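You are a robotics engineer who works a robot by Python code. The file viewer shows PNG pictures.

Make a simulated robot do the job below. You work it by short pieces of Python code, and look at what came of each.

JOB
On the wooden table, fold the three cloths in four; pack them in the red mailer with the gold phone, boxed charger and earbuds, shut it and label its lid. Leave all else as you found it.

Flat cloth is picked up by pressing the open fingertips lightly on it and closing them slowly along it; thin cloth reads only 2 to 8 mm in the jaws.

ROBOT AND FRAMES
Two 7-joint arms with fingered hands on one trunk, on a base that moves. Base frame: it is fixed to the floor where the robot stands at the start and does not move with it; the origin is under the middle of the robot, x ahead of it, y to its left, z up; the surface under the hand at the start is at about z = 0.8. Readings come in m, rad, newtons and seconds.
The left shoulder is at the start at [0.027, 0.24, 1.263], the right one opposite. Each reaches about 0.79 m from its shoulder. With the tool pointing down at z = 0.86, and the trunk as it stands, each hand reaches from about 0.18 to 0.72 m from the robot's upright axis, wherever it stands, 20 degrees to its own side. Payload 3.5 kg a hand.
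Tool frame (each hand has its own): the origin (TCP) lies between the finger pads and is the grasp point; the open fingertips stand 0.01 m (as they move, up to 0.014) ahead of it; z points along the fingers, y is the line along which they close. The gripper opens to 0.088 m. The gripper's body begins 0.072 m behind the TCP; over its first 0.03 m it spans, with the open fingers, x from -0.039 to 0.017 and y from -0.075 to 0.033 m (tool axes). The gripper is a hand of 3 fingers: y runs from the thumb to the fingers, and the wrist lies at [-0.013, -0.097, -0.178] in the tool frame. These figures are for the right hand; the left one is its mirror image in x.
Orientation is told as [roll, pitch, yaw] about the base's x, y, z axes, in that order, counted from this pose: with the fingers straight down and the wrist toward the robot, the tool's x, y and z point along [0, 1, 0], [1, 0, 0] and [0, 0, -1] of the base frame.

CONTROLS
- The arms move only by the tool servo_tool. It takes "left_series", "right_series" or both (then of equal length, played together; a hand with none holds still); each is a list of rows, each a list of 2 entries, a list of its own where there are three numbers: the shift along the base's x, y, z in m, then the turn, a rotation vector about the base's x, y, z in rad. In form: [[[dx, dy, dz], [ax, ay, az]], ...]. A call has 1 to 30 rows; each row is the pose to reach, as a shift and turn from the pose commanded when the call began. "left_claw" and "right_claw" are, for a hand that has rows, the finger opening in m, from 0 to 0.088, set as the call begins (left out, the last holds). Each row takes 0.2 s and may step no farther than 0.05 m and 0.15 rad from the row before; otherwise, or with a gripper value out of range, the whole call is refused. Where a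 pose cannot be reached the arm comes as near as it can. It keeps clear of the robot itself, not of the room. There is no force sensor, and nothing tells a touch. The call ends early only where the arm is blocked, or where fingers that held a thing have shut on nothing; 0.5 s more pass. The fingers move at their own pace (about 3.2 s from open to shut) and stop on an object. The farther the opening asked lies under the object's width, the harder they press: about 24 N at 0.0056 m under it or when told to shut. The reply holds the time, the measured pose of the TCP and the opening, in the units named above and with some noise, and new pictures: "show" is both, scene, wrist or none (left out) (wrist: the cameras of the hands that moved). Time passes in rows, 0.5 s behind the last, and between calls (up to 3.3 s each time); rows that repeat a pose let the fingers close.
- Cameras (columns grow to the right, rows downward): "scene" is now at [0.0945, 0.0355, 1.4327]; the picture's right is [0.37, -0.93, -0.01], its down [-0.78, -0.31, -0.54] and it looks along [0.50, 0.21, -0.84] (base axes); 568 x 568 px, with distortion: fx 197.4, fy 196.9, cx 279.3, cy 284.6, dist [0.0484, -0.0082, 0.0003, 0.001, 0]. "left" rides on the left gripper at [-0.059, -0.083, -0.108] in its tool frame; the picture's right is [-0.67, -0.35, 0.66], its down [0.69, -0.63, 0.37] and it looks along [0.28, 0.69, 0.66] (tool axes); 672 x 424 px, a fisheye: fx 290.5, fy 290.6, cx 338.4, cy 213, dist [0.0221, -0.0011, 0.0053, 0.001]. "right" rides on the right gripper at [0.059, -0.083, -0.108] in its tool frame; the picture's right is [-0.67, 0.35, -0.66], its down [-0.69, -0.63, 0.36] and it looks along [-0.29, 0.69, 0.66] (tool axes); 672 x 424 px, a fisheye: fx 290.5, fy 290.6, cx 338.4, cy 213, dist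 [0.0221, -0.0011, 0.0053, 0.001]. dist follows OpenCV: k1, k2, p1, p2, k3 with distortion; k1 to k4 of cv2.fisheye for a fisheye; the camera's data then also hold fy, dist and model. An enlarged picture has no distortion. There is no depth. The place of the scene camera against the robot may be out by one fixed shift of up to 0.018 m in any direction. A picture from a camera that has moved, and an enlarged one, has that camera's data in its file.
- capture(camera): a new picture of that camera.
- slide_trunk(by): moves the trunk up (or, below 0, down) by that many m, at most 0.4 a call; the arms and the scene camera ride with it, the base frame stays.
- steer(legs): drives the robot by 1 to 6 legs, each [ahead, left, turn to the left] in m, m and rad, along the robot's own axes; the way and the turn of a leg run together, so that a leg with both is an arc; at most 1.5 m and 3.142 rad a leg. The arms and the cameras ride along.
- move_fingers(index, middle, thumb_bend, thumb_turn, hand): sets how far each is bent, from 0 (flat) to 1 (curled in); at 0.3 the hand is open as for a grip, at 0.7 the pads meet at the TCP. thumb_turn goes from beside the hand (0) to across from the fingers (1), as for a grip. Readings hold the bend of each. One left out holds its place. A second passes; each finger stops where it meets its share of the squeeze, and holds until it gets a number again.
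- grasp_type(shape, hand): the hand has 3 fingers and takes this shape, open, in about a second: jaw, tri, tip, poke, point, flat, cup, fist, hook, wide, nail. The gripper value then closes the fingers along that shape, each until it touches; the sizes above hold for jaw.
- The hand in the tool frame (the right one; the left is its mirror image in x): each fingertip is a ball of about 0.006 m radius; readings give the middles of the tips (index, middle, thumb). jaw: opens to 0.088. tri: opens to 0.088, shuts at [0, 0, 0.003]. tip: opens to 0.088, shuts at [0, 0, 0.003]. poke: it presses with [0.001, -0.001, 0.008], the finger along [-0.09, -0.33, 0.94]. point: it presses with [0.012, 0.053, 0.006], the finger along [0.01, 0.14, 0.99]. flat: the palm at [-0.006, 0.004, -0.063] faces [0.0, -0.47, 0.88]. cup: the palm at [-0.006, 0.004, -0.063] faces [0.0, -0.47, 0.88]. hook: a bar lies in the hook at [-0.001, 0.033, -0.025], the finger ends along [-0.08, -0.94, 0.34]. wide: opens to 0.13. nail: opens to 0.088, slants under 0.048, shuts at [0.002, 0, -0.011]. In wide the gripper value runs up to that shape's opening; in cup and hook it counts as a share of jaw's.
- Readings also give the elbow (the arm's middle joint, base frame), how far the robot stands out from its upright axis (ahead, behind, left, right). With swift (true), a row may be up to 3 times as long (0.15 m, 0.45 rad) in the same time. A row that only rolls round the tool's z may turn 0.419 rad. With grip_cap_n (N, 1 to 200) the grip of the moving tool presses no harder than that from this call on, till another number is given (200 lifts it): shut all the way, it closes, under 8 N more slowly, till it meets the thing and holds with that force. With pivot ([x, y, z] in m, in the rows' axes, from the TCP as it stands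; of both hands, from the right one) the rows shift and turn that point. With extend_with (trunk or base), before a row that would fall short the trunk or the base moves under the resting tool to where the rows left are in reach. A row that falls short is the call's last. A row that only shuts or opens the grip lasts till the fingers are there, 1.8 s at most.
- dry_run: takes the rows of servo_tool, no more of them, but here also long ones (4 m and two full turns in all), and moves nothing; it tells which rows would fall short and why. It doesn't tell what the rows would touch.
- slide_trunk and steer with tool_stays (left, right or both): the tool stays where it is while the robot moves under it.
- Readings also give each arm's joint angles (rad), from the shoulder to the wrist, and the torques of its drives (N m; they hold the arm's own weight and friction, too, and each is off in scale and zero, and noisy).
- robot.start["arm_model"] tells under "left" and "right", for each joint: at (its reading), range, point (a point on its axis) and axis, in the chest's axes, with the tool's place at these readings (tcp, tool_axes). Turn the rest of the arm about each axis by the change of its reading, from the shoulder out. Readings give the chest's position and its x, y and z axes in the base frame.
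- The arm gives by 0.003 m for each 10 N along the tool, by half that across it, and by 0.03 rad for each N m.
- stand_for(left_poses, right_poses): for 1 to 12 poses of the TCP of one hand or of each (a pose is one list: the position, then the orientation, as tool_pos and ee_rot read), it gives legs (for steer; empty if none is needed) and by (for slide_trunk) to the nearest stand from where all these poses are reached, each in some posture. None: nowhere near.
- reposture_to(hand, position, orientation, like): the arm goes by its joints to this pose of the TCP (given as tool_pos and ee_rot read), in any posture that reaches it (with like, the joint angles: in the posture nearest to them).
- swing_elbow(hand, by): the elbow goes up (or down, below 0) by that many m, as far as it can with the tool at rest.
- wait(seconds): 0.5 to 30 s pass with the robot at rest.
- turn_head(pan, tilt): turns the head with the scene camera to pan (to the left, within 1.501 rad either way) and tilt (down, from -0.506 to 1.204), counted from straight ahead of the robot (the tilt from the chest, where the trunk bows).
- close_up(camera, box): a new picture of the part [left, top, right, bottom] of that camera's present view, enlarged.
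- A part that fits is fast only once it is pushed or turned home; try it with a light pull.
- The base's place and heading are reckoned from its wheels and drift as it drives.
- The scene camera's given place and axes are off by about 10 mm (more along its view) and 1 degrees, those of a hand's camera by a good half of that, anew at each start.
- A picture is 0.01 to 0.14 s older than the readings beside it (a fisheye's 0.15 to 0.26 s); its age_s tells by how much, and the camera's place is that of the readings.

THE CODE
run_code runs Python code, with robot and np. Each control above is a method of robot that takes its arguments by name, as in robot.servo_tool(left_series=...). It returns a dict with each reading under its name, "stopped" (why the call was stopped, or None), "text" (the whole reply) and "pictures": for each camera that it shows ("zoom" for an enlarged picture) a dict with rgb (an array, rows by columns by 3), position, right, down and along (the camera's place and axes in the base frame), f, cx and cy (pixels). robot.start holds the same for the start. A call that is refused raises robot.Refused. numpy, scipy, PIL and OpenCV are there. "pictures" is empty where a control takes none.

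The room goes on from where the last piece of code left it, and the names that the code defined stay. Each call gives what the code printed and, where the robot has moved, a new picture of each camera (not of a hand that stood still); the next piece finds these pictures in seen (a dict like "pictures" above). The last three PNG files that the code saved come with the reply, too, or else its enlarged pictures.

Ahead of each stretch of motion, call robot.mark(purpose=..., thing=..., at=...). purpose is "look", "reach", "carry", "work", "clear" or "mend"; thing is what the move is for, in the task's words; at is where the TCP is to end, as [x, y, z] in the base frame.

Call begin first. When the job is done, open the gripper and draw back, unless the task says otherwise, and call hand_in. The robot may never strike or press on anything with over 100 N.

Request:
begin()

```text
The code runs in /workdir/runs/start0.
time: 0.0
left_tool_pos: [0.4342, 0.3181, 1.0323]
left_ee_rot: [0.0, 0.0, 0.0]
left_width: 0.0876
left_shape: jaw
left_bend: [0.3, 0.3, 0.3, 0.97]
left_fingertips: [[-0.0053, 0.0486, 0.0022], [0.0094, 0.0504, 0.0025], [-0.0005, -0.0496, 0.0006]]
left_joint angles: [0.281, 0.623, 0.082, 2.171, 1.286, -2.112, 1.068]
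left_joint torques: [7.23, 6.61, 2.62, 3.16, -0.03, 0.09, -0.08]
left_elbow: [0.125, 0.412, 1.035]
right_tool_pos: [0.4319, -0.0716, 0.9714]
right_ee_rot: [-0.002, 0.002, 0.0]
right_width: 0.0876
right_shape: jaw
right_bend: [0.3, 0.3, 0.3, 0.97]
right_fingertips: [[0.0044, 0.0489, 0.0022], [-0.0092, 0.0499, 0.0031], [0.0001, -0.0498, 0.0014]]
right_joint angles: [0.304, -0.133, -0.349, 2.021, 0.421, -2.096, 1.038]
right_joint torques: [5.65, -3.07, 0.15, 3.78, -0.11, 0.21, -0.11]
right_elbow: [0.123, -0.185, 0.982]
trunk travel left (down, up): [-0.338, 0.116]
robot x, y, heading: [0.0037, 0.0011, 0.0]
stands out: [0.5, 0.23, 0.49, 0.3]
chest position: [-0.0167, 0.0014, 1.2632]
chest axes: [[0.9992, 0.0, -0.0391], [0.0, 1.0, -0.0011], [0.0391, 0.0011, 0.9992]]
head pan, tilt: [0.382, 0.96]
at 0 s; pictures: scene, right, left
```

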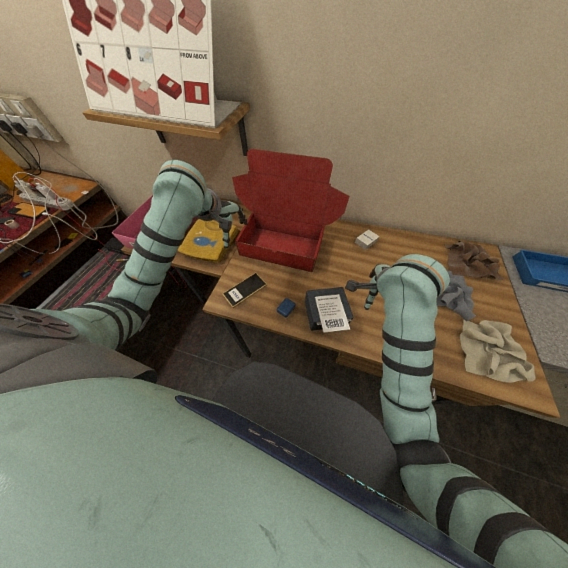

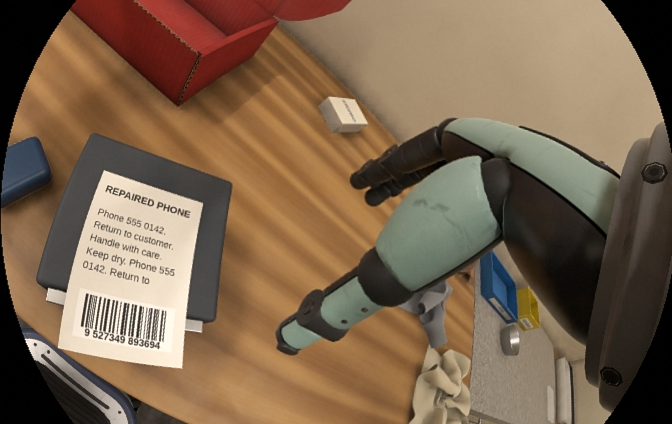

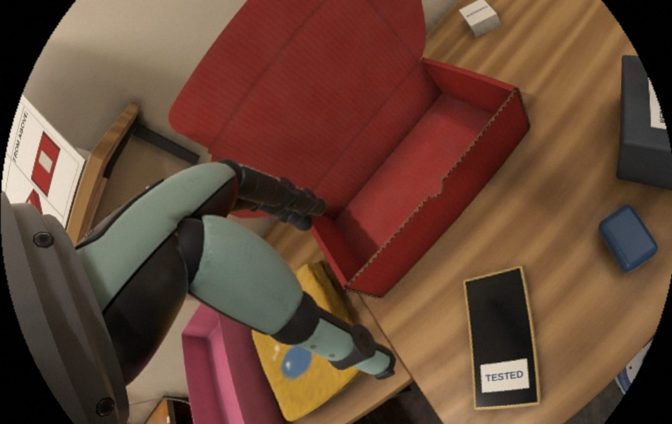

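```python
print(robot.start.keys())
print(robot.start.get('text'))
print(robot.start['arm_model'])
for k,v in robot.start['pictures'].items():
    print(k,{a:b for a,b in v.items() if a!='rgb'})
from PIL import Image
r=robot.close_up(camera='scene',box=[60,0,230,140]); Image.fromarray(r['pictures']['zoom']['rgb']).save('a.png'); print(r['text'])
r=robot.close_up(camera='scene',box=[210,140,390,340]); Image.fromarray(r['pictures']['zoom']['rgb']).save('b.png')
r=robot.close_up(camera='scene',box=[390,220,568,420]); Image.fromarray(r['pictures']['zoom']['rgb']).save('c.png')
print({a:b for a,b in r['pictures']['zoom'].items() if a!='rgb'}, r['pictures']['zoom']['rgb'].shape)
```

```text
dict_keys(['stopped', 'text', 'time', 'left_tool_pos', 'left_ee_rot', 'left_width', 'left_shape', 'left_bend', 'left_fingertips', 'left_joint angles', 'left_joint torques', 'left_elbow', 'right_tool_pos', 'right_ee_rot', 'right_width', 'right_shape', 'right_bend', 'right_fingertips', 'right_joint angles', 'right_joint torques', 'right_elbow', 'trunk travel left (down, up)', 'robot x, y, heading', 'stands out', 'chest position', 'chest axes', 'head pan, tilt', 'pictures', 'arm_model'])
time: 0.0
left_tool_pos: [0.4342, 0.3181, 1.0323]
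left_ee_rot: [0.0, 0.0, 0.0]
left_width: 0.0876
left_shape: jaw
left_bend: [0.3, 0.3, 0.3, 0.97]
left_fingertips: [[-0.0053, 0.0486, 0.0022], [0.0094, 0.0504, 0.0025], [-0.0005, -0.0496, 0.0006]]
left_joint angles: [0.281, 0.623, 0.082, 2.171, 1.286, -2.112, 1.068]
left_joint torques: [7.23, 6.61, 2.62, 3.16, -0.03, 0.09, -0.08]
left_elbow: [0.125, 0.412, 1.035]
right_tool_pos: [0.4319, -0.0716, 0.9714]
right_ee_rot: [-0.002, 0.002, 0.0]
right_width: 0.0876
right_shape: jaw
right_bend: [0.3, 0.3, 0.3, 0.97]
right_fingertips: [[0.0044, 0.0489, 0.0022], [-0.0092, 0.0499, 0.0031], [0.0001, -0.0498, 0.0014]]
right_joint angles: [0.304, -0.133, -0.349, 2.021, 0.421, -2.096, 1.038]
right_joint torques: [5.65, -3.07, 0.15, 3.78, -0.11, 0.21, -0.11]
right_elbow: [0.123, -0.185, 0.982]
trunk travel left (down, up): [-0.338, 0.116]
robot x, y, heading: [0.0037, 0.0011, 0.0]
stands out: [0.5, 0.23, 0.49, 0.3]
chest position: [-0.0167, 0.0014, 1.2632]
chest axes: [[0.9992, 0.0, -0.0391], [0.0, 1.0, -0.0011], [0.0391, 0.0011, 0.9992]]
head pan, tilt: [0.382, 0.96]
{'left': {'at': [0.28152, 0.62238, 0.08151, 2.17049, 1.28718, -2.11255, 1.06867], 'range': [[-1.15192, 2.96706], [-0.40143, 2.56563], [-2.56563, 2.56563], [0.03491, 2.51327], [-2.86234, 2.86234], [-2.86234, 2.86234], [-3.00197, 3.00197]], 'point': [[0.038, 0.1716, 0.0013], [0.0435, 0.2388, 0.0022], [0.0674, 0.2905, -0.0679], [0.1506, 0.4108, -0.2224], [0.2305, 0.3935, -0.1722], [0.3539, 0.3281, -0.0369], [0.3887, 0.3282, -0.0795]], 'axis': [[0.0005, -0.955, -0.2966], [0.9602, -0.0823, 0.2668], [-0.2646, -0.5729, 0.7758], [0.1668, -0.8195, -0.5482], [-0.6347, 0.3362, -0.6958], [-0.9043, -0.4162, -0.0951], [-0.6337, -0.0015, 0.7736]], 'slides': [False, False, False, False, False, False, False], 'tcp': [0.4579, 0.3158, -0.2107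], 'tool_axes': [[0.0004, 1.0, 0.0023], [0.9992, -0.0005, 0.0406], [0.0406, 0.0023, -0.9992]]}, 'right': {'at': [0.30456, -0.13195, -0.34976, 2.02057, 0.42062, -2.09666, 1.03899], 'range': [[-1.15192, 2.96706], [-0.40143, 2.56563], [-2.56563, 2.56563], [0.03491, 2.51327], [-2.86234, 2.86234], [-2.86234, 2.86234], [-3.00197, 3.00197]], 'point': [[0.038, -0.1744, 0.0009], [0.044, -0.2415, 0.0018], [0.0687, -0.2284, -0.0841], [0.151, -0.1857, -0.2756], [0.2282, -0.1478, -0.2331], [0.3543, -0.0864, -0.0986], [0.3891, -0.0864, -0.1412]], 'axis': [[-0.0004, -0.9557, 0.2945], [-0.9535, -0.0883, -0.288], [0.2738, 0.145, -0.9508], [0.4449, -0.8956, -0.0085], [0.6489, 0.3158, 0.6922], [0.8944, -0.4392, 0.0844], [0.6322, -0.0004, -0.7748]], 'slides': [False, False, False, False, False, False, False], 'tcp': [0.458, -0.0738, -0.2725], 'tool_axes': [[0.0001, 1.0, -0.0004], [0.9993, -0.0001, 0.0386], [0.0386, -0.0004, -0.9993]]}}
scene {'position': array([0.0945, 0.0355, 1.4327]), 'right': array([ 0.3719, -0.9282, -0.0135]), 'down': array([-0.7823, -0.3056, -0.5428]), 'along': array([ 0.4997,  0.2124, -0.8398]), 'f': 197.4, 'cx': 279.3, 'cy': 284.6, 'fy': 196.9, 'dist': array([ 0.0484, -0.0082,  0.0003,  0.001 ,  0.    ]), 'model': 'radial', 'age_s': 0.024}
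right {'position': array([ 0.3489, -0.0124,  1.0798]), 'right': array([ 0.3495, -0.6677,  0.6573]), 'down': array([-0.6303, -0.6866, -0.3624]), 'along': array([ 0.6933, -0.2876, -0.6608]), 'f': 290.5, 'cx': 338.4, 'cy': 213.0, 'fy': 290.6, 'dist': array([ 0.0221, -0.0011,  0.0053,  0.001 ]), 'model': 'fisheye', 'age_s': 0.186}
left {'position': array([0.3511, 0.2595, 1.1406]), 'right': array([-0.3486, -0.6704, -0.655 ]), 'down': array([-0.629 ,  0.6854, -0.3668]), 'along': array([ 0.6949,  0.284 , -0.6606]), 'f': 290.5, 'cx': 338.4, 'cy': 213.0, 'fy': 290.6, 'dist': array([ 0.0221, -0.0011,  0.0053,  0.001 ]), 'model': 'fisheye', 'age_s': 0.228}
3.52 times; it has an f, cx and cy of its own
{'position': array([0.0945, 0.0355, 1.4327]), 'right': array([ 0.3719, -0.9282, -0.0135]), 'down': array([-0.7823, -0.3056, -0.5428]), 'along': array([ 0.4997,  0.2124, -0.8398]), 'f': 575.3, 'cx': -228.5, 'cy': 185.1, 'age_s': 0.024} (568, 568, 3)
at 0 s; pictures: a.png, b.png, c.png
```

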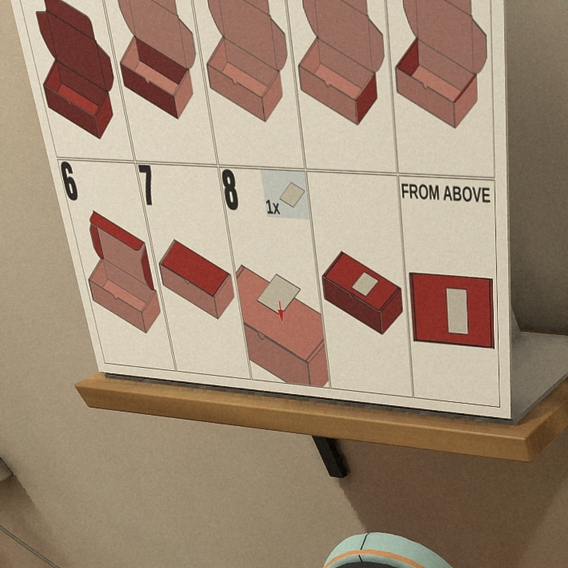

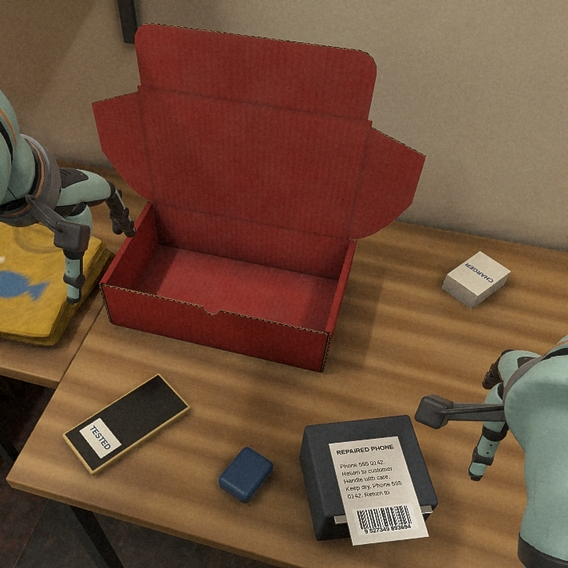

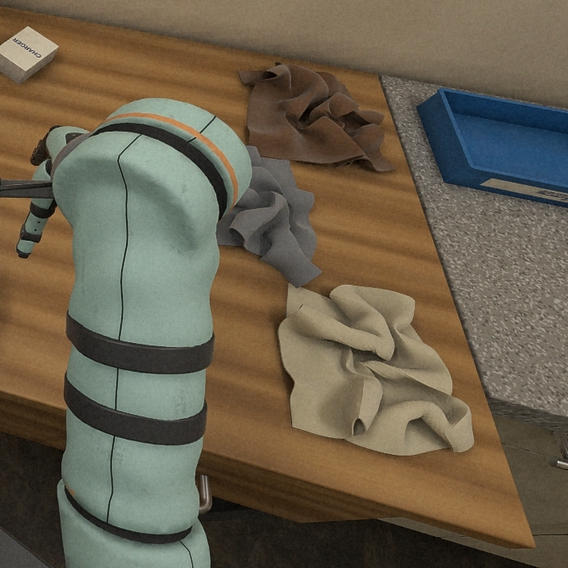

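```python
import cv2, numpy as np
from scipy.spatial.transform import Rotation as Rot
from PIL import Image
np.set_printoptions(precision=4,suppress=True,linewidth=150)
def ray(c,u,v):
    m=c.get('model')
    fx=c['f']; fy=c.get('fy',fx)
    K=np.array([[fx,0,c['cx']],[0,fy,c['cy']],[0,0,1.]])
    p=np.array([[[u,v]]],float)
    if m=='fisheye':
        xd=np.array([(u-c['cx'])/fx,(v-c['cy'])/fy]); td=np.linalg.norm(xd); k=c['dist']; t=td
        for i in range(20):
            t=td/(1+k[0]*t**2+k[1]*t**4+k[2]*t**6+k[3]*t**8)
        d=np.array([*(xd/max(td,1e-9)*np.sin(t)),np.cos(t)])
    elif m=='radial':
        x,y=cv2.undistortPointsIter(p,K,np.array(c['dist']),None,None,(cv2.TERM_CRITERIA_COUNT|cv2.TERM_CRITERIA_EPS,100,1e-9))[0,0]; d=np.array([x,y,1])
    else: d=np.array([(u-c['cx'])/fx,(v-c['cy'])/fy,1])
    w=d[0]*np.array(c['right'])+d[1]*np.array(c['down'])+d[2]*np.array(c['along'])
    return w/np.linalg.norm(w)
def hit(c,u,v,z):
    d=ray(c,u,v); p=np.array(c['position']); return p+d*(z-p[2])/d[2]
def proj(c,P):
    P=np.asarray(P,float); sh=P.shape[:-1]; P=P.reshape(-1,3)-np.array(c['position'])
    q=P@np.array([c['right'],c['down'],c['along']]).T
    fx=c['f']; fy=c.get('fy',fx); m=c.get('model')
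    if m=='fisheye':
        r=np.hypot(q[:,0],q[:,1]); t=np.arctan2(r,q[:,2]); k=c['dist']
        td=t*(1+k[0]*t**2+k[1]*t**4+k[2]*t**6+k[3]*t**8); x=q[:,0]/np.maximum(r,1e-9)*td; y=q[:,1]/np.maximum(r,1e-9)*td
    else:
        zz=np.maximum(q[:,2],1e-4); x=q[:,0]/zz; y=q[:,1]/zz
        if m=='radial':
            k1,k2,p1,p2,k3=c['dist']; r2=np.minimum(x*x+y*y,5.5); g=1+k1*r2+k2*r2**2+k3*r2**3
            x,y=x*g+2*p1*x*y+p2*(r2+2*x*x), y*g+p1*(r2+2*y*y)+2*p2*x*y
    return np.stack([x*fx+c['cx'],y*fy+c['cy']],-1).reshape(*sh,2)
def tri(obs):
    A=np.zeros((3,3));b=np.zeros(3)
    for c,u,v in obs:
        d=ray(c,u,v);M=np.eye(3)-np.outer(d,d);A+=M;b+=M@np.array(c['position'])
    p=np.linalg.solve(A,b)
    return p,[float(np.linalg.norm(np.cross(p-np.array(c['position']),ray(c,u,v)))) for c,u,v in obs]
def zoom(cam,box,name=None):
    r=robot.close_up(camera=cam,box=[int(b) for b in box]); c=r['pictures']['zoom']
    if name: Image.fromarray(c['rgb']).save(name)
    return c
S0=robot.start['pictures']
Z0a=zoom('scene',[210,140,390,340]); Z0b=zoom('scene',[390,220,568,420])
robot.mark(purpose='look',thing='packing sheet on the shelf',at=[0.432,-0.072,0.971])
r=robot.turn_head(pan=0.65,tilt=0.3)
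S1=r['pictures']['scene']
```

```text
at 1 s; pictures: scene, 005_zoom.png, 006_zoom.png
```

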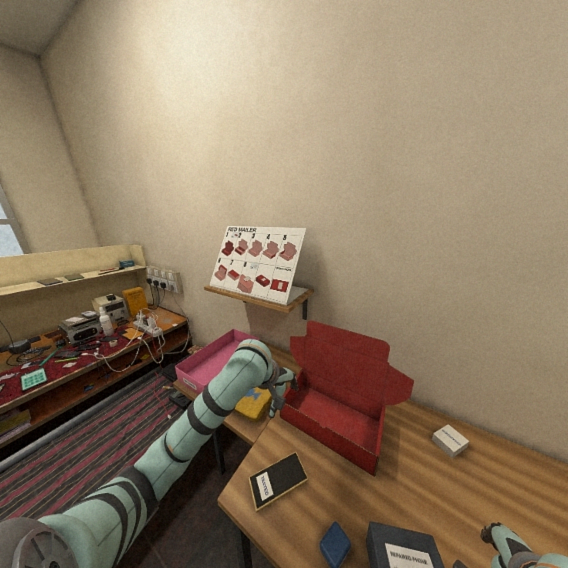

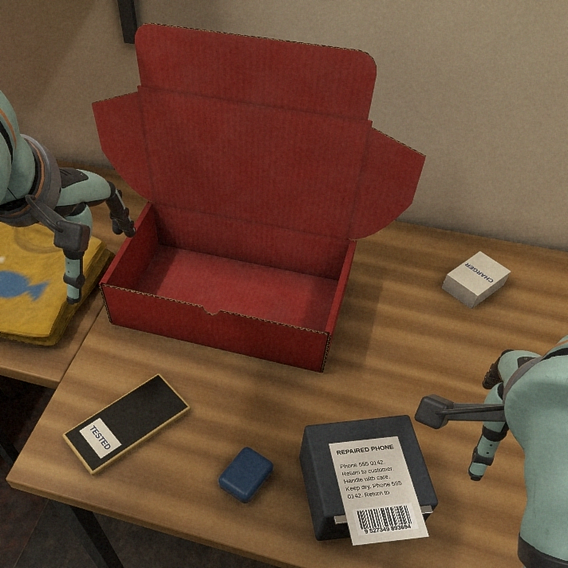

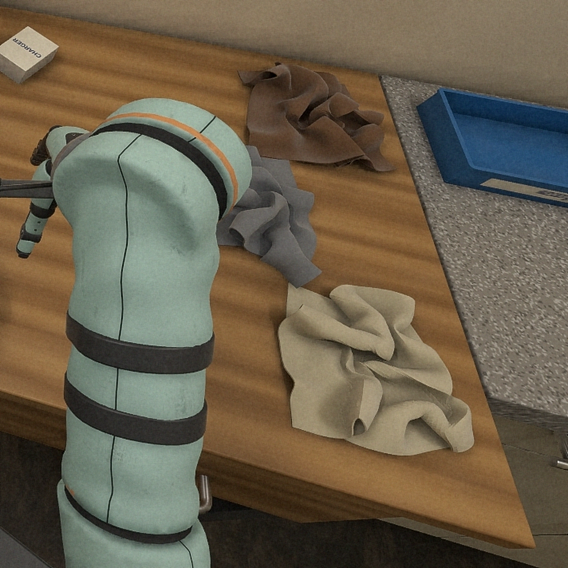

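```python
c=zoom('scene',[208,215,308,315],'a.png')
c=zoom('scene',[218,220,268,270],'b.png')
c=zoom('scene',[255,250,305,300],'c.png')
```

```text
at 1 s; pictures: a.png, b.png, c.png
```

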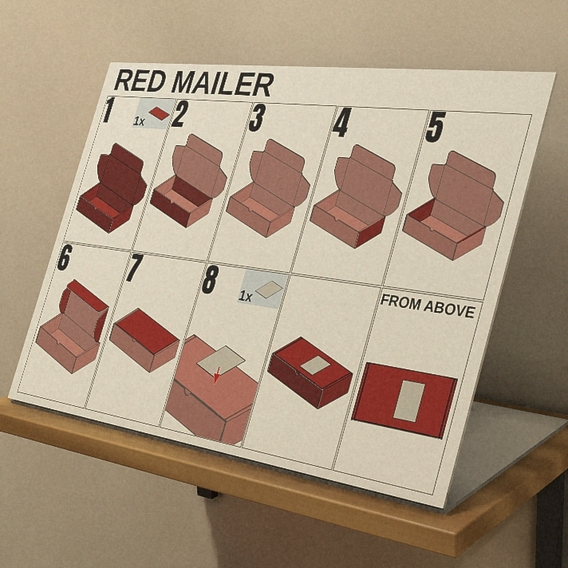

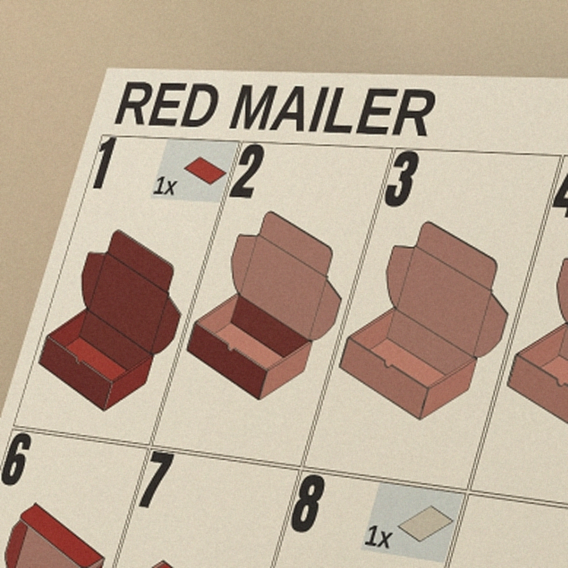

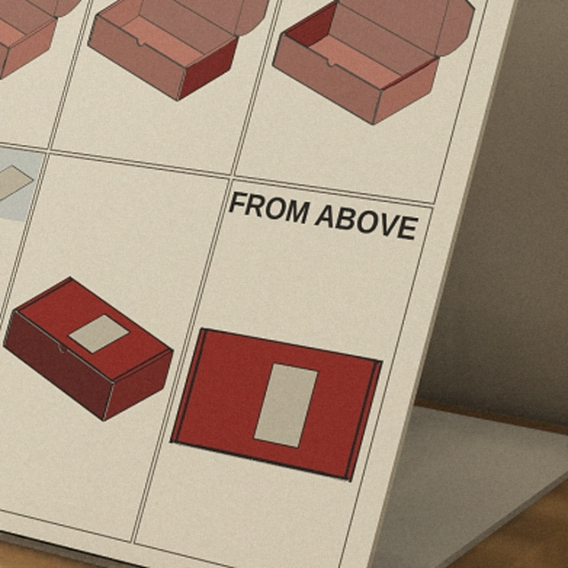

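```python
robot.mark(purpose='look',thing='three cloths',at=[0.432,-0.072,0.971])
r=robot.turn_head(pan=-0.35,tilt=0.96)
S2=r['pictures']['scene']
print({a:b for a,b in S2.items() if a!='rgb'})
def ortho(c,x0,x1,y0,y1,z,res=0.001,name=None,grid=0.05):
    # top view: up = +x, left = +y
    xs=np.arange(x1,x0,-res); ys=np.arange(y1,y0,-res)
    X,Y=np.meshgrid(xs,ys,indexing='ij'); P=np.stack([X,Y,np.full_like(X,z)],-1)
    uv=proj(c,P).astype(np.float32)
    im=cv2.remap(np.ascontiguousarray(c['rgb']),uv[...,0],uv[...,1],cv2.INTER_CUBIC)
    if grid:
        ov=im.copy()
        for x in np.arange(np.ceil(x0/grid)*grid,x1,grid):
            v=int(round((x1-x)/res)); cv2.line(ov,(0,v),(im.shape[1],v),(0,255,255),1)
        for y in np.arange(np.ceil(y0/grid)*grid,y1,grid):
            u=int(round((y1-y)/res)); cv2.line(ov,(u,0),(u,im.shape[0]),(0,255,255),1)
        im=cv2.addWeighted(im,0.75,ov,0.25,0)
        for x in np.arange(np.ceil(x0/grid)*grid,x1,grid):
            v=int(round((x1-x)/res)); cv2.putText(im,'%.2f'%x,(2,v-2),0,0.4,(255,255,0),1)
        for y in np.arange(np.ceil(y0/grid)*grid,y1,grid):
            u=int(round((y1-y)/res)); cv2.putText(im,'%.2f'%y,(u+2,12),0,0.4,(255,255,0),1)
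    if name: Image.fromarray(im).save(name)
    return im
# table height by triangulating shared points
L0=S0['left'];R0=S0['right']
print('phone corners', tri([(Z0a,160,375),(L0,522,266)]), tri([(Z0a,63,435),(L0,474,408)]), tri([(Z0a,93,473),(L0,539,404)]))
print('box front right bottom', tri([(Z0a,323,371),(L0,529,129),(R0,179,105)]))
print('box front right top', tri([(Z0a,331,333),(L0,518,88),(R0,199,53)]))
print('label', tri([(Z0a,329,443),(R0,103,170)]),tri([(Z0a,398,436),(R0,204,203)]),tri([(Z0a,352,545),(R0,58,347)]),tri([(Z0a,429,537),(R0,182,368)]))
```

```text
{'position': array([ 0.0957, -0.0296,  1.4329]), 'right': array([-0.3423, -0.9395,  0.0144]), 'down': array([-0.7907,  0.2797, -0.5445]), 'along': array([ 0.5075, -0.1978, -0.8386]), 'f': 197.4, 'cx': 279.3, 'cy': 284.6, 'fy': 196.9, 'dist': array([ 0.0484, -0.0082,  0.0003,  0.001 ,  0.    ]), 'model': 'radial', 'age_s': 0.029}
phone corners (array([0.4056, 0.2475, 0.9304]), [0.0020139831394089627, 0.002013983139408872]) (array([0.3414, 0.362 , 0.8342]), [0.003465167239599707, 0.003465167239599656]) (array([0.31  , 0.3056, 0.8296]), [0.004927894790001451, 0.004927894790001462])
box front right bottom (array([0.5567, 0.1038, 0.8175]), [0.012431144150928518, 0.009417230234392131, 0.006648462754085105])
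box front right top (array([0.5518, 0.104 , 0.899 ]), [0.013382539206183857, 0.009441725959329276, 0.007299982490174822])
label (array([0.4027, 0.0527, 0.9192]), [0.0033578315292319503, 0.0033578315292319876]) (array([ 0.408 , -0.0066,  0.9651]), [0.00477985655174466, 0.004779856551744752]) (array([0.3171, 0.0046, 0.8886]), [0.0062392415768775175, 0.006239241576877499]) (array([ 0.3574, -0.0658,  0.8719]), [0.0070160847146758494, 0.00701608471467585])
at 3 s; pictures: scene
```

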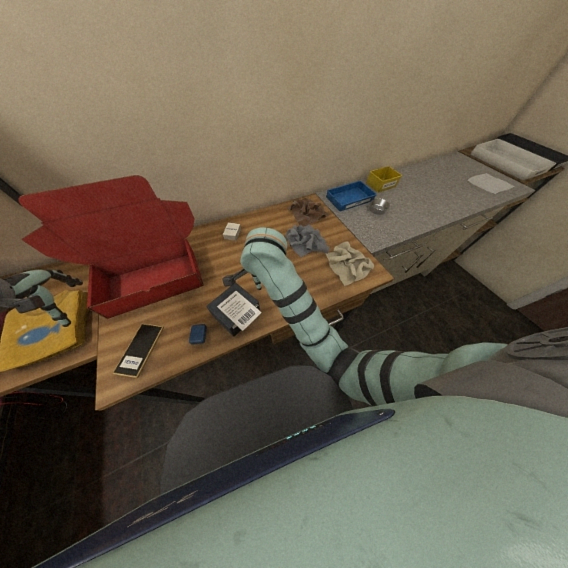

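```python
Z2a=zoom('scene',[270,180,400,310]); Z2b=zoom('scene',[80,200,290,410])
ims=[ortho(c,0.2,0.9,-0.65,0.55,0.8,res=0.0012) for c in (S0['scene'],S2)]
Image.fromarray(np.vstack(ims)).save('a.png')
ims=[ortho(c,0.2,0.9,-0.65,0.55,0.8,res=0.0012) for c in (L0,R0)]
Image.fromarray(np.vstack(ims)).save('b.png')
Image.fromarray(Z2a['rgb']).save('c.png')
```

```text
at 3 s; pictures: a.png, b.png, c.png
```

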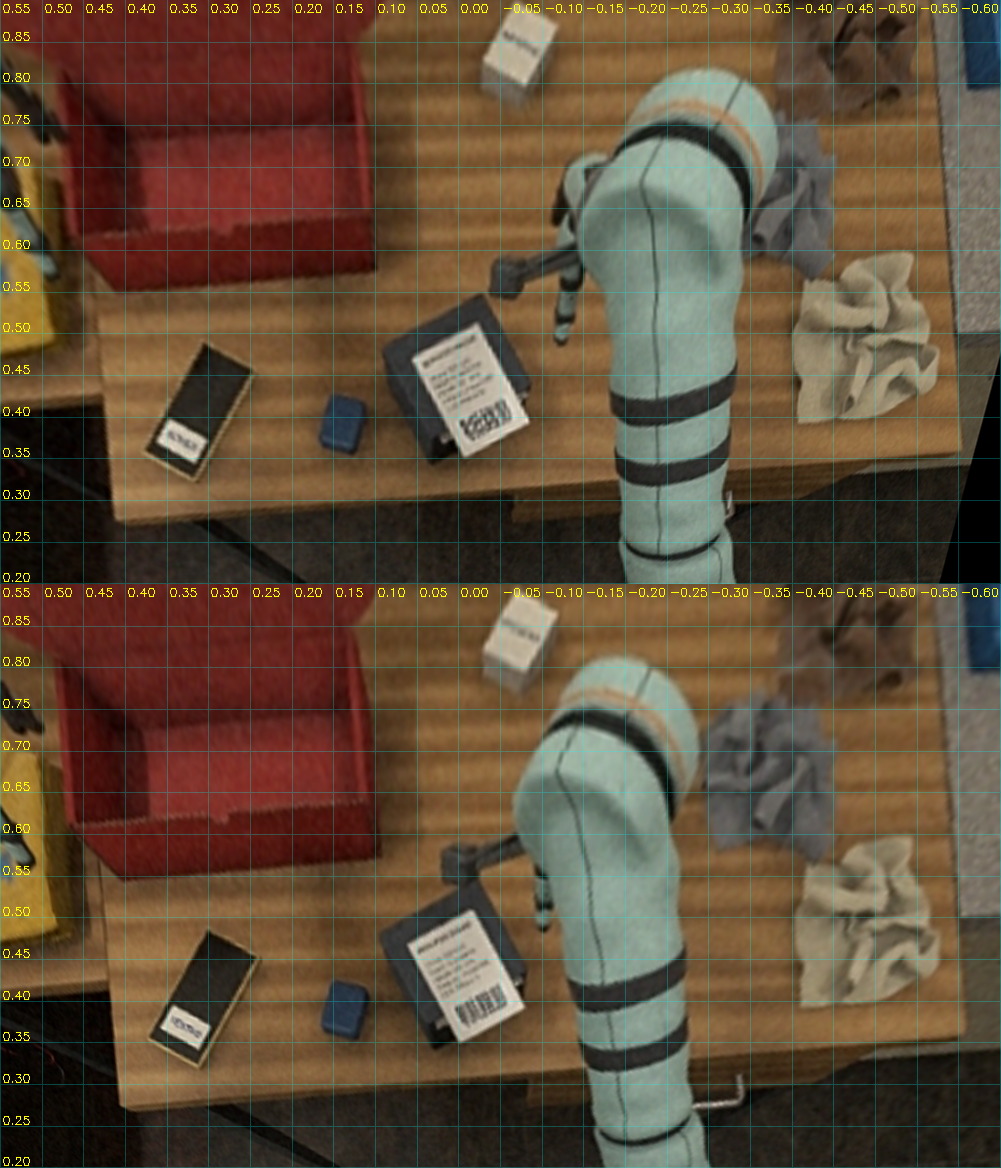

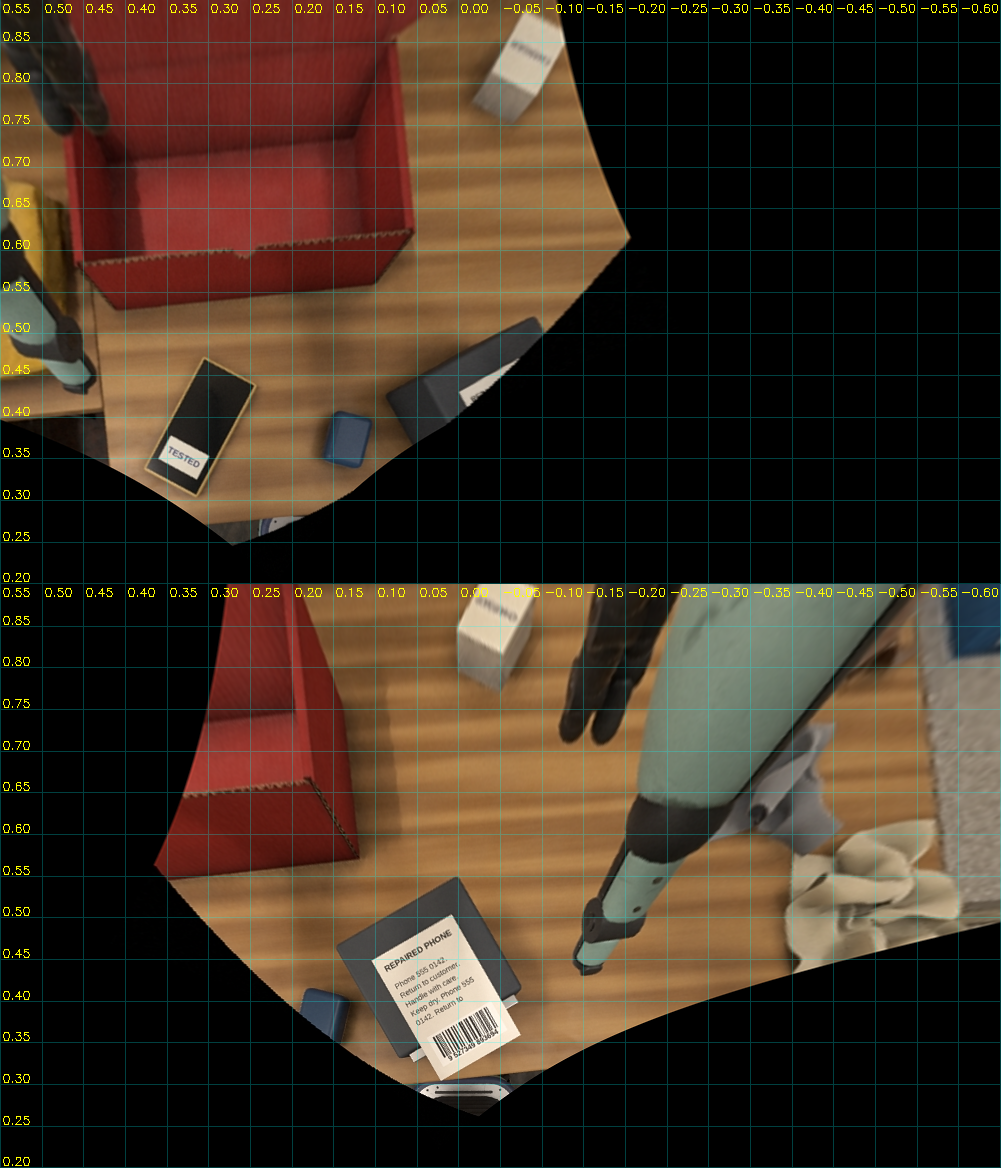

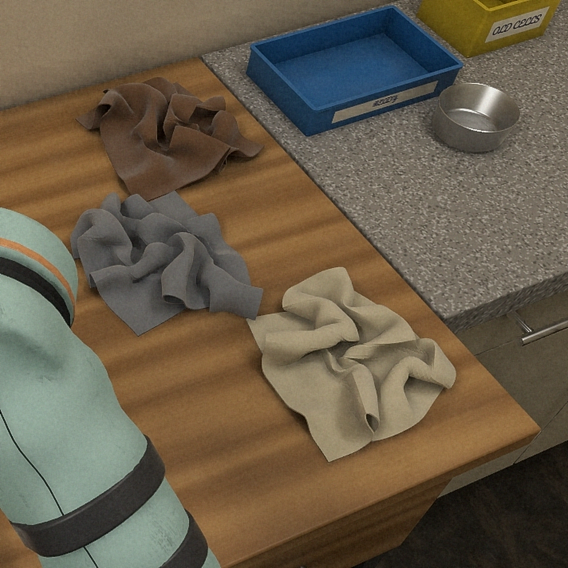

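```python
ZL1=zoom('left',[440,190,672,424],'a.png')
ZL2=zoom('left',[270,0,560,400],'b.png')
ZR1=zoom('right',[0,30,420,400],'c.png')
print(ZL1['rgb'].shape,ZL2['rgb'].shape,ZR1['rgb'].shape)
```

```text
(672, 672, 3) (672, 672, 3) (672, 672, 3)
at 3 s; pictures: a.png, b.png, c.png
```

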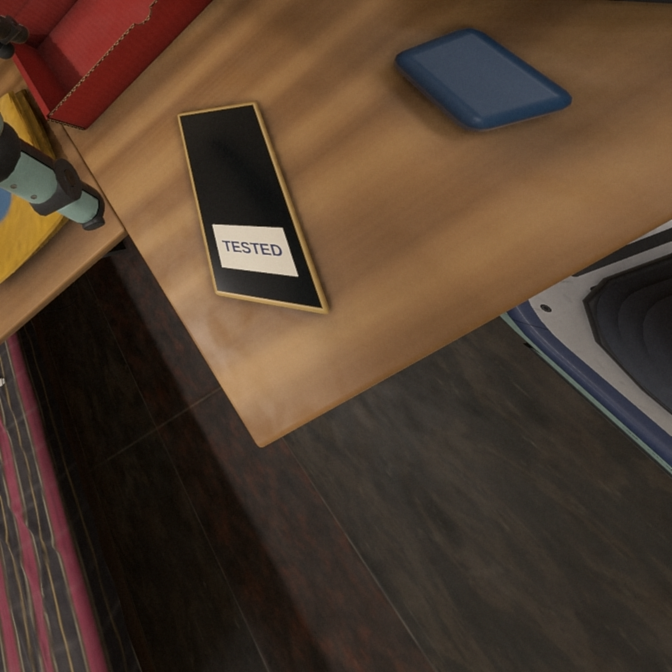

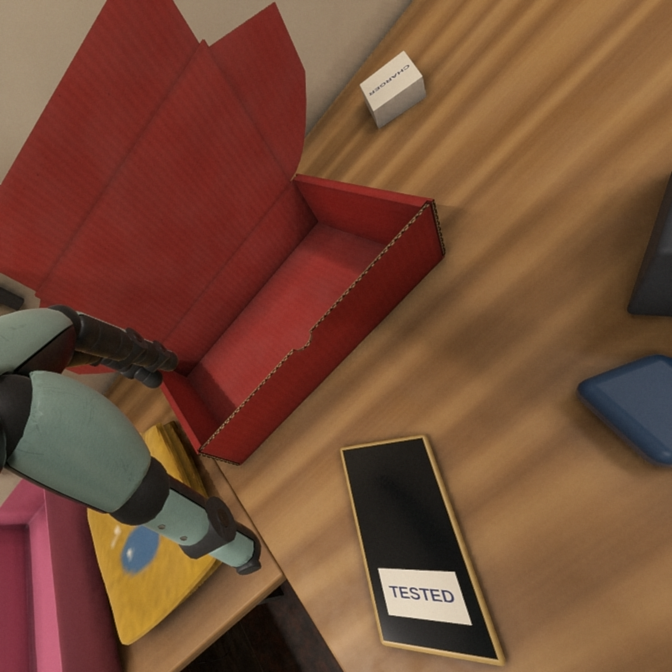

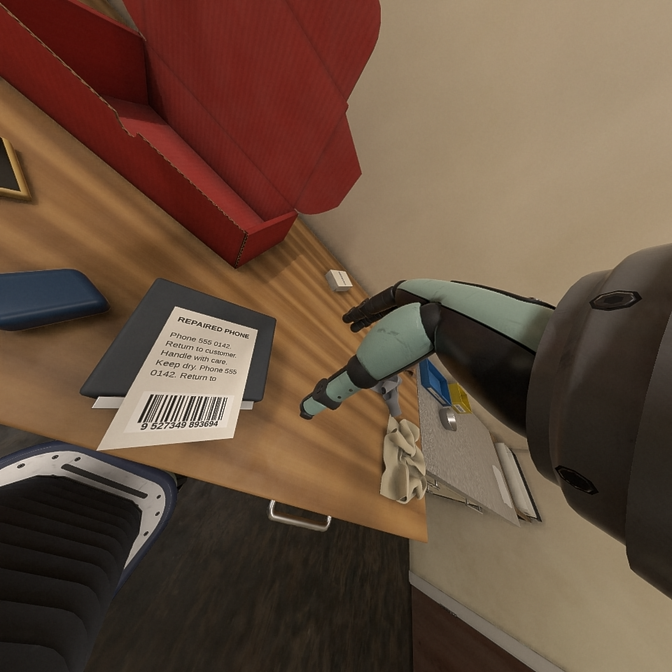

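```python
Z2c=zoom('scene',[20,255,180,415],'a.png')
Z2d=zoom('scene',[175,215,305,345],'b.png')
Image.fromarray(Z2b['rgb']).save('c.png')
```

```text
at 3 s; pictures: a.png, b.png, c.png
```

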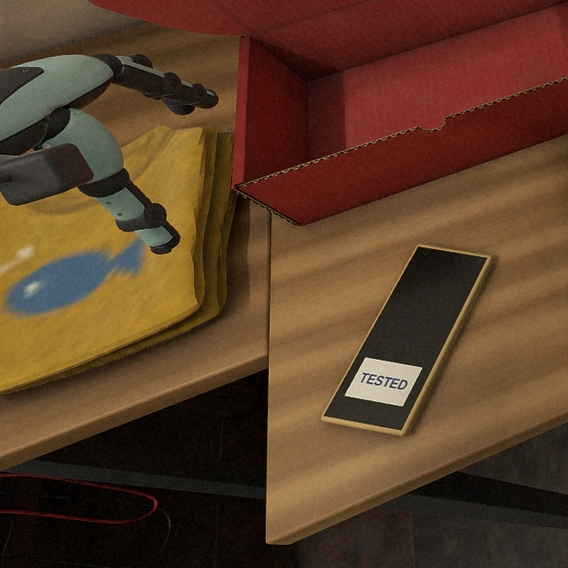

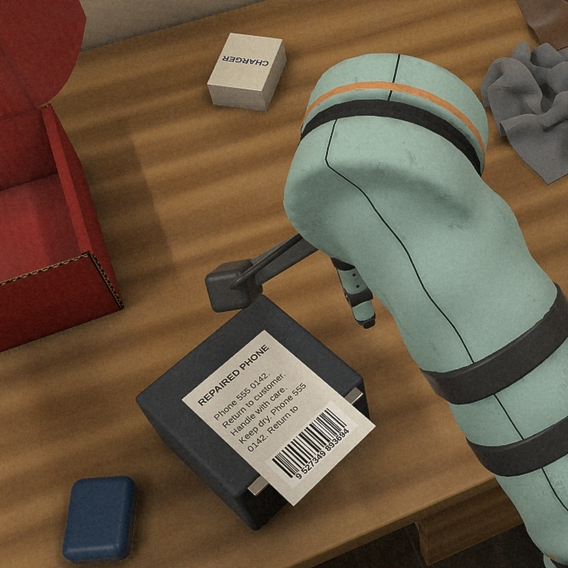

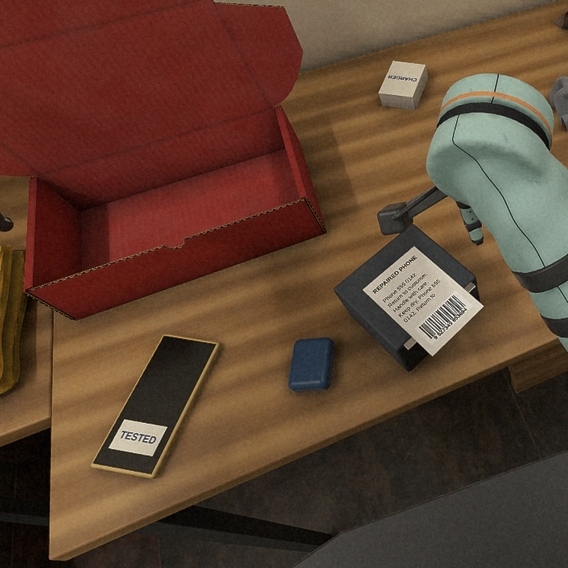

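```python
from scipy.optimize import least_squares
R00=np.array([[0,1,0],[1,0,0],[0,0,-1.]]).T
def Rtool(e): return Rot.from_euler('xyz',e).as_matrix()@R00
def tips(r,h):
    return np.array(r[h+'_tool_pos'])+np.array(r[h+'_fingertips'])@Rtool(r[h+'_ee_rot']).T
CAL={'scene':np.zeros(9),'left':np.zeros(6),'right':np.zeros(6)}
def fix(c,k,cal=None):
    p=(cal or CAL)[k]
    A=np.array([c['right'],c['down'],c['along']]).T
    U,_,Vt=np.linalg.svd(A); A=U@Vt
    A2=A@Rot.from_rotvec(p[:3]).as_matrix()
    pos=np.array(c['position'])+A@p[3:6]+(p[6:9] if len(p)>6 else 0)
    d=dict(c); d.update(position=pos,right=A2[:,0],down=A2[:,1],along=A2[:,2]); return d
OBS={} # name -> list of (cam,kind,u,v)
def ob(n,*l):
    OBS.setdefault(n,[]).extend(l)
s,l_,r_='scene','left','right'
ob('phFL',(Z0a,s,160,375),(Z2b,s,163,336),(Z2c,s,418,245),(ZL1,l_,178,115),(ZL2,l_,341,449))
ob('phFR',(Z0a,s,190,407),(Z2b,s,219,343),(Z2c,s,492,255),(ZL1,l_,257,102),(ZL2,l_,427,435))
ob('phNL',(Z0a,s,63,435),(Z2b,s,91,465),(Z2c,s,321,419),(ZL1,l_,216,293),(ZL2,l_,382,644))
ob('phNR',(Z0a,s,93,473),(Z2b,s,153,475),(Z2c,s,403,432),(ZL1,l_,328,311),(ZL2,l_,503,662))
for n,a,b,c_,d,e in zip(['lbTL','lbTR','lbBL','lbBR'],[(329,443),(398,436),(352,545),(429,537)],[(183,394),(265,330),(293,505),(376,427)],[(363,288),(414,246),(432,356),(484,305)],[(103,170),(204,203),(58,347),(182,368)],[(174,306),(258,330),(97,449),(234,438)]):
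    ob(n,(Z0a,s,*a),(Z2d,s,*b),(Z2b,s,*c_),(R0,r_,*d),(ZR1,r_,*e))
ob('T_bxFRb',(Z0a,s,323,371),(Z2d,s,123,308),(Z2b,s,326,232),(ZL2,l_,444,256),(ZR1,r_,236,268),(R0,r_,179,105))
ob('T_bxFLb',(Z0a,s,112,324),(Z2c,s,301,225),(Z2b,s,77,320),(ZL1,l_,85,128),(ZL2,l_,239,464))
ob('bxFRt',(Z0a,s,333,333),(Z2d,s,90,251),(Z2b,s,306,197),(ZL2,l_,434,200),(ZR1,r_,247,233))
ob('bxFLt',(Z0a,s,101,284),(Z2c,s,233,188),(Z2b,s,25,292),(ZL2,l_,200,453),(ZL1,l_,48,118))
ob('T_tabFL',(Z2c,s,266,543),(Z2b,s,50,558),(ZL1,l_,260,446),(Z0a,s,6,481))
ob('T_tabFR',(Z2a,s,541,429),(Z0b,s,535,547),(ZR1,r_,428,541))
for n,a,b,c_ in zip(['chNL','chFL','chFR','chNR'],[(444,276),(479,251),(511,271),(477,296)],[(207,84),(230,33),(282,40),(262,91)],[(360,85),(404,52),(424,77),(374,112)]):
    ob(n,(Z0a,s,*a),(Z2d,s,*b),(ZL2,l_,*c_))
ob('chNL',(R0,r_,319,104));ob('chFL',(R0,r_,355,99)) if 0 else None
OBS['chNL'].pop()
ob('T_beigeA',(Z2a,s,329,461),(Z0b,s,292,428),(ZR1,r_,380,494))
ob('wingR',(Z0a,s,425,157),(Z2b,s,284,7),(ZL2,l_,275,2),(ZR1,r_,361,173)) if 0 else None
KNOWN={}
st=robot.start
ob('K_thL',(ZL2,l_,249,563),(Z2c,s,163,245),(Z0a,s,74,297),(ZL1,l_,94,221)); KNOWN['K_thL']=tips(st,'left')[2]
ob('K_thR',(R0,r_,288,344),(Z2d,s,368,321),(Z0a,s,476,474),(ZR1,r_,306,413)); KNOWN['K_thR']=tips(st,'right')[2]
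def bundle(verbose=True,zprior=(0.8,0.02)):
    global CAL,PTS,ZT
    names=list(OBS)
    P0=[]
    for n in names:
        if n in KNOWN: P0.append(KNOWN[n]); continue
        c,k,u,v=OBS[n][0]; P0.append(hit(fix(c,k),u,v,0.82))
    x0=np.r_[CAL['scene'],CAL['left'],CAL['right'],0.8,np.ravel(P0)]
    def res(x,det=False):
        cal={'scene':x[:9],'left':x[9:15],'right':x[15:21]}; zt=x[21]; P=x[22:].reshape(-1,3); o=[];dd={};cache={}
        for n,p in zip(names,P):
            e=[]
            for c,k,u,v in OBS[n]:
                if id(c) not in cache: cache[id(c)]=fix(c,k,cal)
                e.append((proj(cache[id(c)],p)-[u,v])/(3 if n in KNOWN else 1.5))
            dd[n]=np.abs(e).max(1)*1.5; o+=list(np.ravel(e))
            if n.startswith('T_'): o.append((p[2]-zt)/0.0015)
            if n in KNOWN: o+=list((p-KNOWN[n])/0.002)
        o+=list(x[:3]/0.012)+list(x[3:6]/[0.007,0.007,0.012])+list(x[6:9]/0.009)
        for i in (9,15): o+=list(x[i:i+3]/0.007)+list(x[i+3:i+6]/[0.004,0.004,0.006])
        o.append((zt-zprior[0])/zprior[1])
        return dd if det else np.array(o)
    sol=least_squares(res,x0,loss='soft_l1',x_scale=0.01); x=sol.x
    CAL={'scene':x[:9],'left':x[9:15],'right':x[15:21]}; ZT=x[21]; PTS=dict(zip(names,x[22:].reshape(-1,3)))
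    if verbose:
        dd=res(x,True)
        for n in names: print(n,PTS[n],np.round(dd[n],1))
    sd=np.sqrt(np.diag(np.linalg.inv(sol.jac.T@sol.jac)))
    print(CAL,'ZT',ZT,'+-',sd[21])
bundle()
```

```text
phFL [0.4719 0.3018 0.8113] [1.3 1.4 0.1 0.3 0.4]
phFR [0.4388 0.239  0.8147] [1.  0.5 0.7 0.  0.1]
phNL [0.3431 0.3704 0.8115] [0.2 0.5 0.2 0.3 0.7]
phNR [0.3116 0.3083 0.8134] [0.4 0.3 0.3 0.7 0.5]
lbTL [0.4145 0.057  0.8862] [2.1 2.3 0.3 0.3 0.4]
lbTR [ 0.456  -0.0072  0.876 ] [0.7 0.8 0.3 0.8 0.1]
lbBL [0.3182 0.0042 0.877 ] [0.4 0.5 0.2 0.1 0.2]
lbBR [ 0.3552 -0.063   0.8758] [0.3 0.9 1.3 0.4 1. ]
T_bxFRb [0.5616 0.1028 0.8045] [1.2 1.1 0.2 0.5 0.2 0.2]
T_bxFLb [0.5314 0.4068 0.8039] [0.2 0.2 1.1 0.5 0.7]
bxFRt [0.5597 0.1027 0.8859] [2.6 0.7 0.2 1.3 0.6]
bxFLt [0.5239 0.4011 0.8906] [0.6 0.2 0.4 0.6 0.5]
T_tabFL [0.2674 0.4051 0.8039] [0.7 0.9 0.5 1.5]
T_tabFR [ 0.3644 -0.5798  0.8038] [0.6 0.4 1.3]
chNL [ 0.7368 -0.0121  0.8644] [ 4.7  1.4 30.7]
chFL [ 0.7823 -0.0452  0.8757] [ 3.2  1.2 21.7]
chFR [ 0.8596 -0.1009  0.7914] [ 3.1  1.3 35. ]
chNR [ 0.8186 -0.0654  0.7682] [ 2.6  1.6 19.9]
T_beigeA [ 0.3925 -0.3881  0.8044] [1.1 0.8 0.6]
K_thL [0.3843 0.3189 1.0328] [0.3 0.3 1.1 0.9]
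K_thR [ 0.3815 -0.0716  0.97  ] [0.2 0.6 0.8 0.7]
{'scene': array([-0.005 , -0.0124, -0.012 , -0.0022,  0.0055,  0.002 ,  0.0099,  0.0003, -0.0065]), 'left': array([-0.0062,  0.0004, -0.0015, -0.0006, -0.007 ,  0.0037]), 'right': array([-0.0114, -0.0007,  0.0065, -0.0011,  0.008 ,  0.0086])} ZT 0.8040849583275622 +- 0.0052212770040585945
at 3 s; pictures: none, as the robot has not moved
```

```python
for n,c_ in zip(['chNL','chFL','chFR','chNR'],[(374,112),(360,85),(404,52),(424,77)]):
    OBS[n][2]=(ZL2,l_,*c_)
bundle()
ims=[ortho(fix(Z2a,'scene'),0.33,0.98,-0.62,-0.2,ZT+0.003,res=0.0007)]
Image.fromarray(ims[0]).save('a.png')
import inspect
for f in ['servo_tool','dry_run','stand_for','steer','reposture_to','mark','slide_trunk']:
    try: print(f,inspect.signature(getattr(robot,f)))
    except Exception as e: print(f,e)
```

```text
phFL [0.4719 0.3018 0.8112] [1.3 1.4 0.1 0.3 0.4]
phFR [0.4388 0.239  0.8146] [1.  0.6 0.7 0.1 0.1]
phNL [0.343  0.3704 0.8115] [0.1 0.5 0.2 0.3 0.7]
phNR [0.3115 0.3083 0.8135] [0.4 0.3 0.4 0.7 0.6]
lbTL [0.4144 0.0571 0.8862] [2.  2.3 0.3 0.3 0.4]
lbTR [ 0.4558 -0.0071  0.8761] [0.7 0.8 0.3 0.8 0.1]
lbBL [0.3181 0.0042 0.877 ] [0.4 0.5 0.2 0.1 0.2]
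lbBR [ 0.3551 -0.063   0.8759] [0.3 0.9 1.3 0.4 1. ]
T_bxFRb [0.5616 0.1029 0.8045] [1.1 1.2 0.2 0.5 0.2 0.2]
T_bxFLb [0.5313 0.4069 0.8039] [0.3 0.2 1.1 0.5 0.8]
bxFRt [0.5597 0.1027 0.8859] [2.7 0.6 0.2 1.2 0.6]
bxFLt [0.5242 0.4015 0.8902] [0.5 0.2 0.4 0.6 0.5]
T_tabFL [0.2673 0.4051 0.804 ] [0.7 1.  0.5 1.6]
T_tabFR [ 0.3643 -0.5799  0.8038] [0.5 0.3 1.3]
chNL [ 0.7755 -0.0117  0.8286] [1.9 0.9 0.2]
chFL [ 0.8426 -0.0475  0.8287] [0.5 0.3 0.1]
chFR [ 0.8173 -0.0958  0.8279] [0.9 0.8 0.1]
chNR [ 0.7497 -0.0604  0.8291] [0.5 0.3 0.3]
T_beigeA [ 0.3925 -0.3881  0.8044] [1.1 0.8 0.7]
K_thL [0.3843 0.3189 1.0328] [0.3 0.2 1.  0.8]
K_thR [ 0.3815 -0.0716  0.97  ] [0.2 0.6 0.8 0.7]
{'scene': array([-0.0052, -0.0123, -0.0121, -0.0022,  0.0054,  0.002 ,  0.0099,  0.0002, -0.0064]), 'left': array([-0.0069,  0.0002, -0.0014, -0.0006, -0.0072,  0.0036]), 'right': array([-0.0115, -0.0007,  0.0065, -0.0012,  0.008 ,  0.0085])} ZT 0.8041248780577059 +- 0.005191993907233515
servo_tool (**given)
dry_run (**given)
stand_for (**given)
steer (**given)
reposture_to (**given)
mark (**given)
slide_trunk (**given)
at 3 s; pictures: a.png
```

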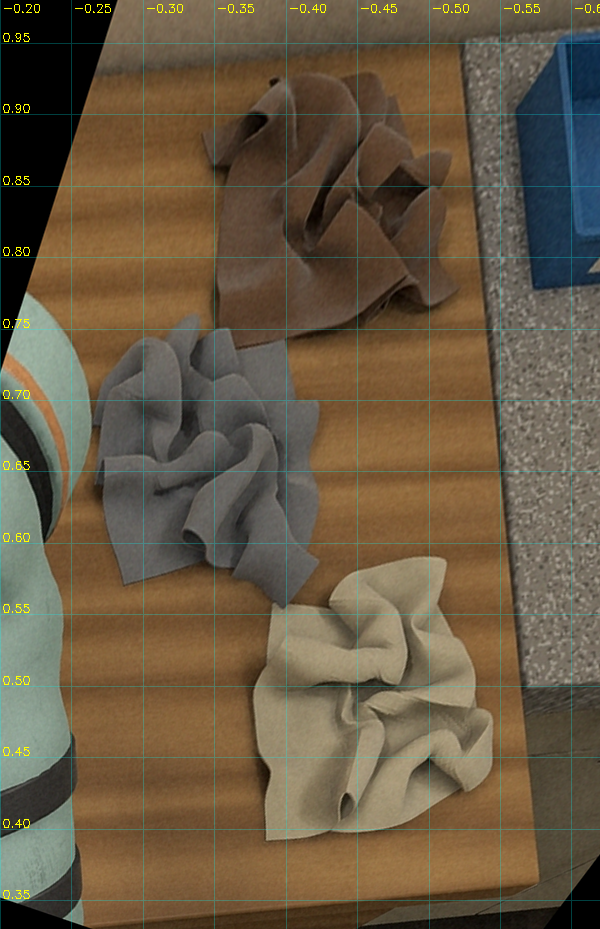

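```python
Z2e=zoom('scene',[140,290,420,470],'a.png')
ZR2=zoom('right',[0,250,330,424],'b.png')
ZL3=zoom('left',[560,300,672,424],'c.png')
def pose(p,yaw=0,pitch=0,roll=0): return [*map(float,p),roll,pitch,yaw]
r=robot.stand_for(left_poses=[pose([0.57,-0.29,0.81],-0.5),pose([0.41,-0.39,0.81],-0.5),pose([0.55,-0.1,1.05],-0.5),pose([0.7,-0.08,0.85],-0.5)],right_poses=[pose([0.57,-0.42,0.81],0.5),pose([0.44,-0.53,0.81],0.5),pose([0.55,-0.32,1.05],0.5),pose([0.76,-0.5,0.81],0.5)])
print(r)
```

```text
{'stopped': None, 'text': 'legs: [[0.075, -0.15, 0.0]]\nby: -0.2', 'legs': [[0.075, -0.15, 0.0]], 'by': -0.2, 'pictures': {}}
at 3 s; pictures: scene, a.png, b.png, c.png
```

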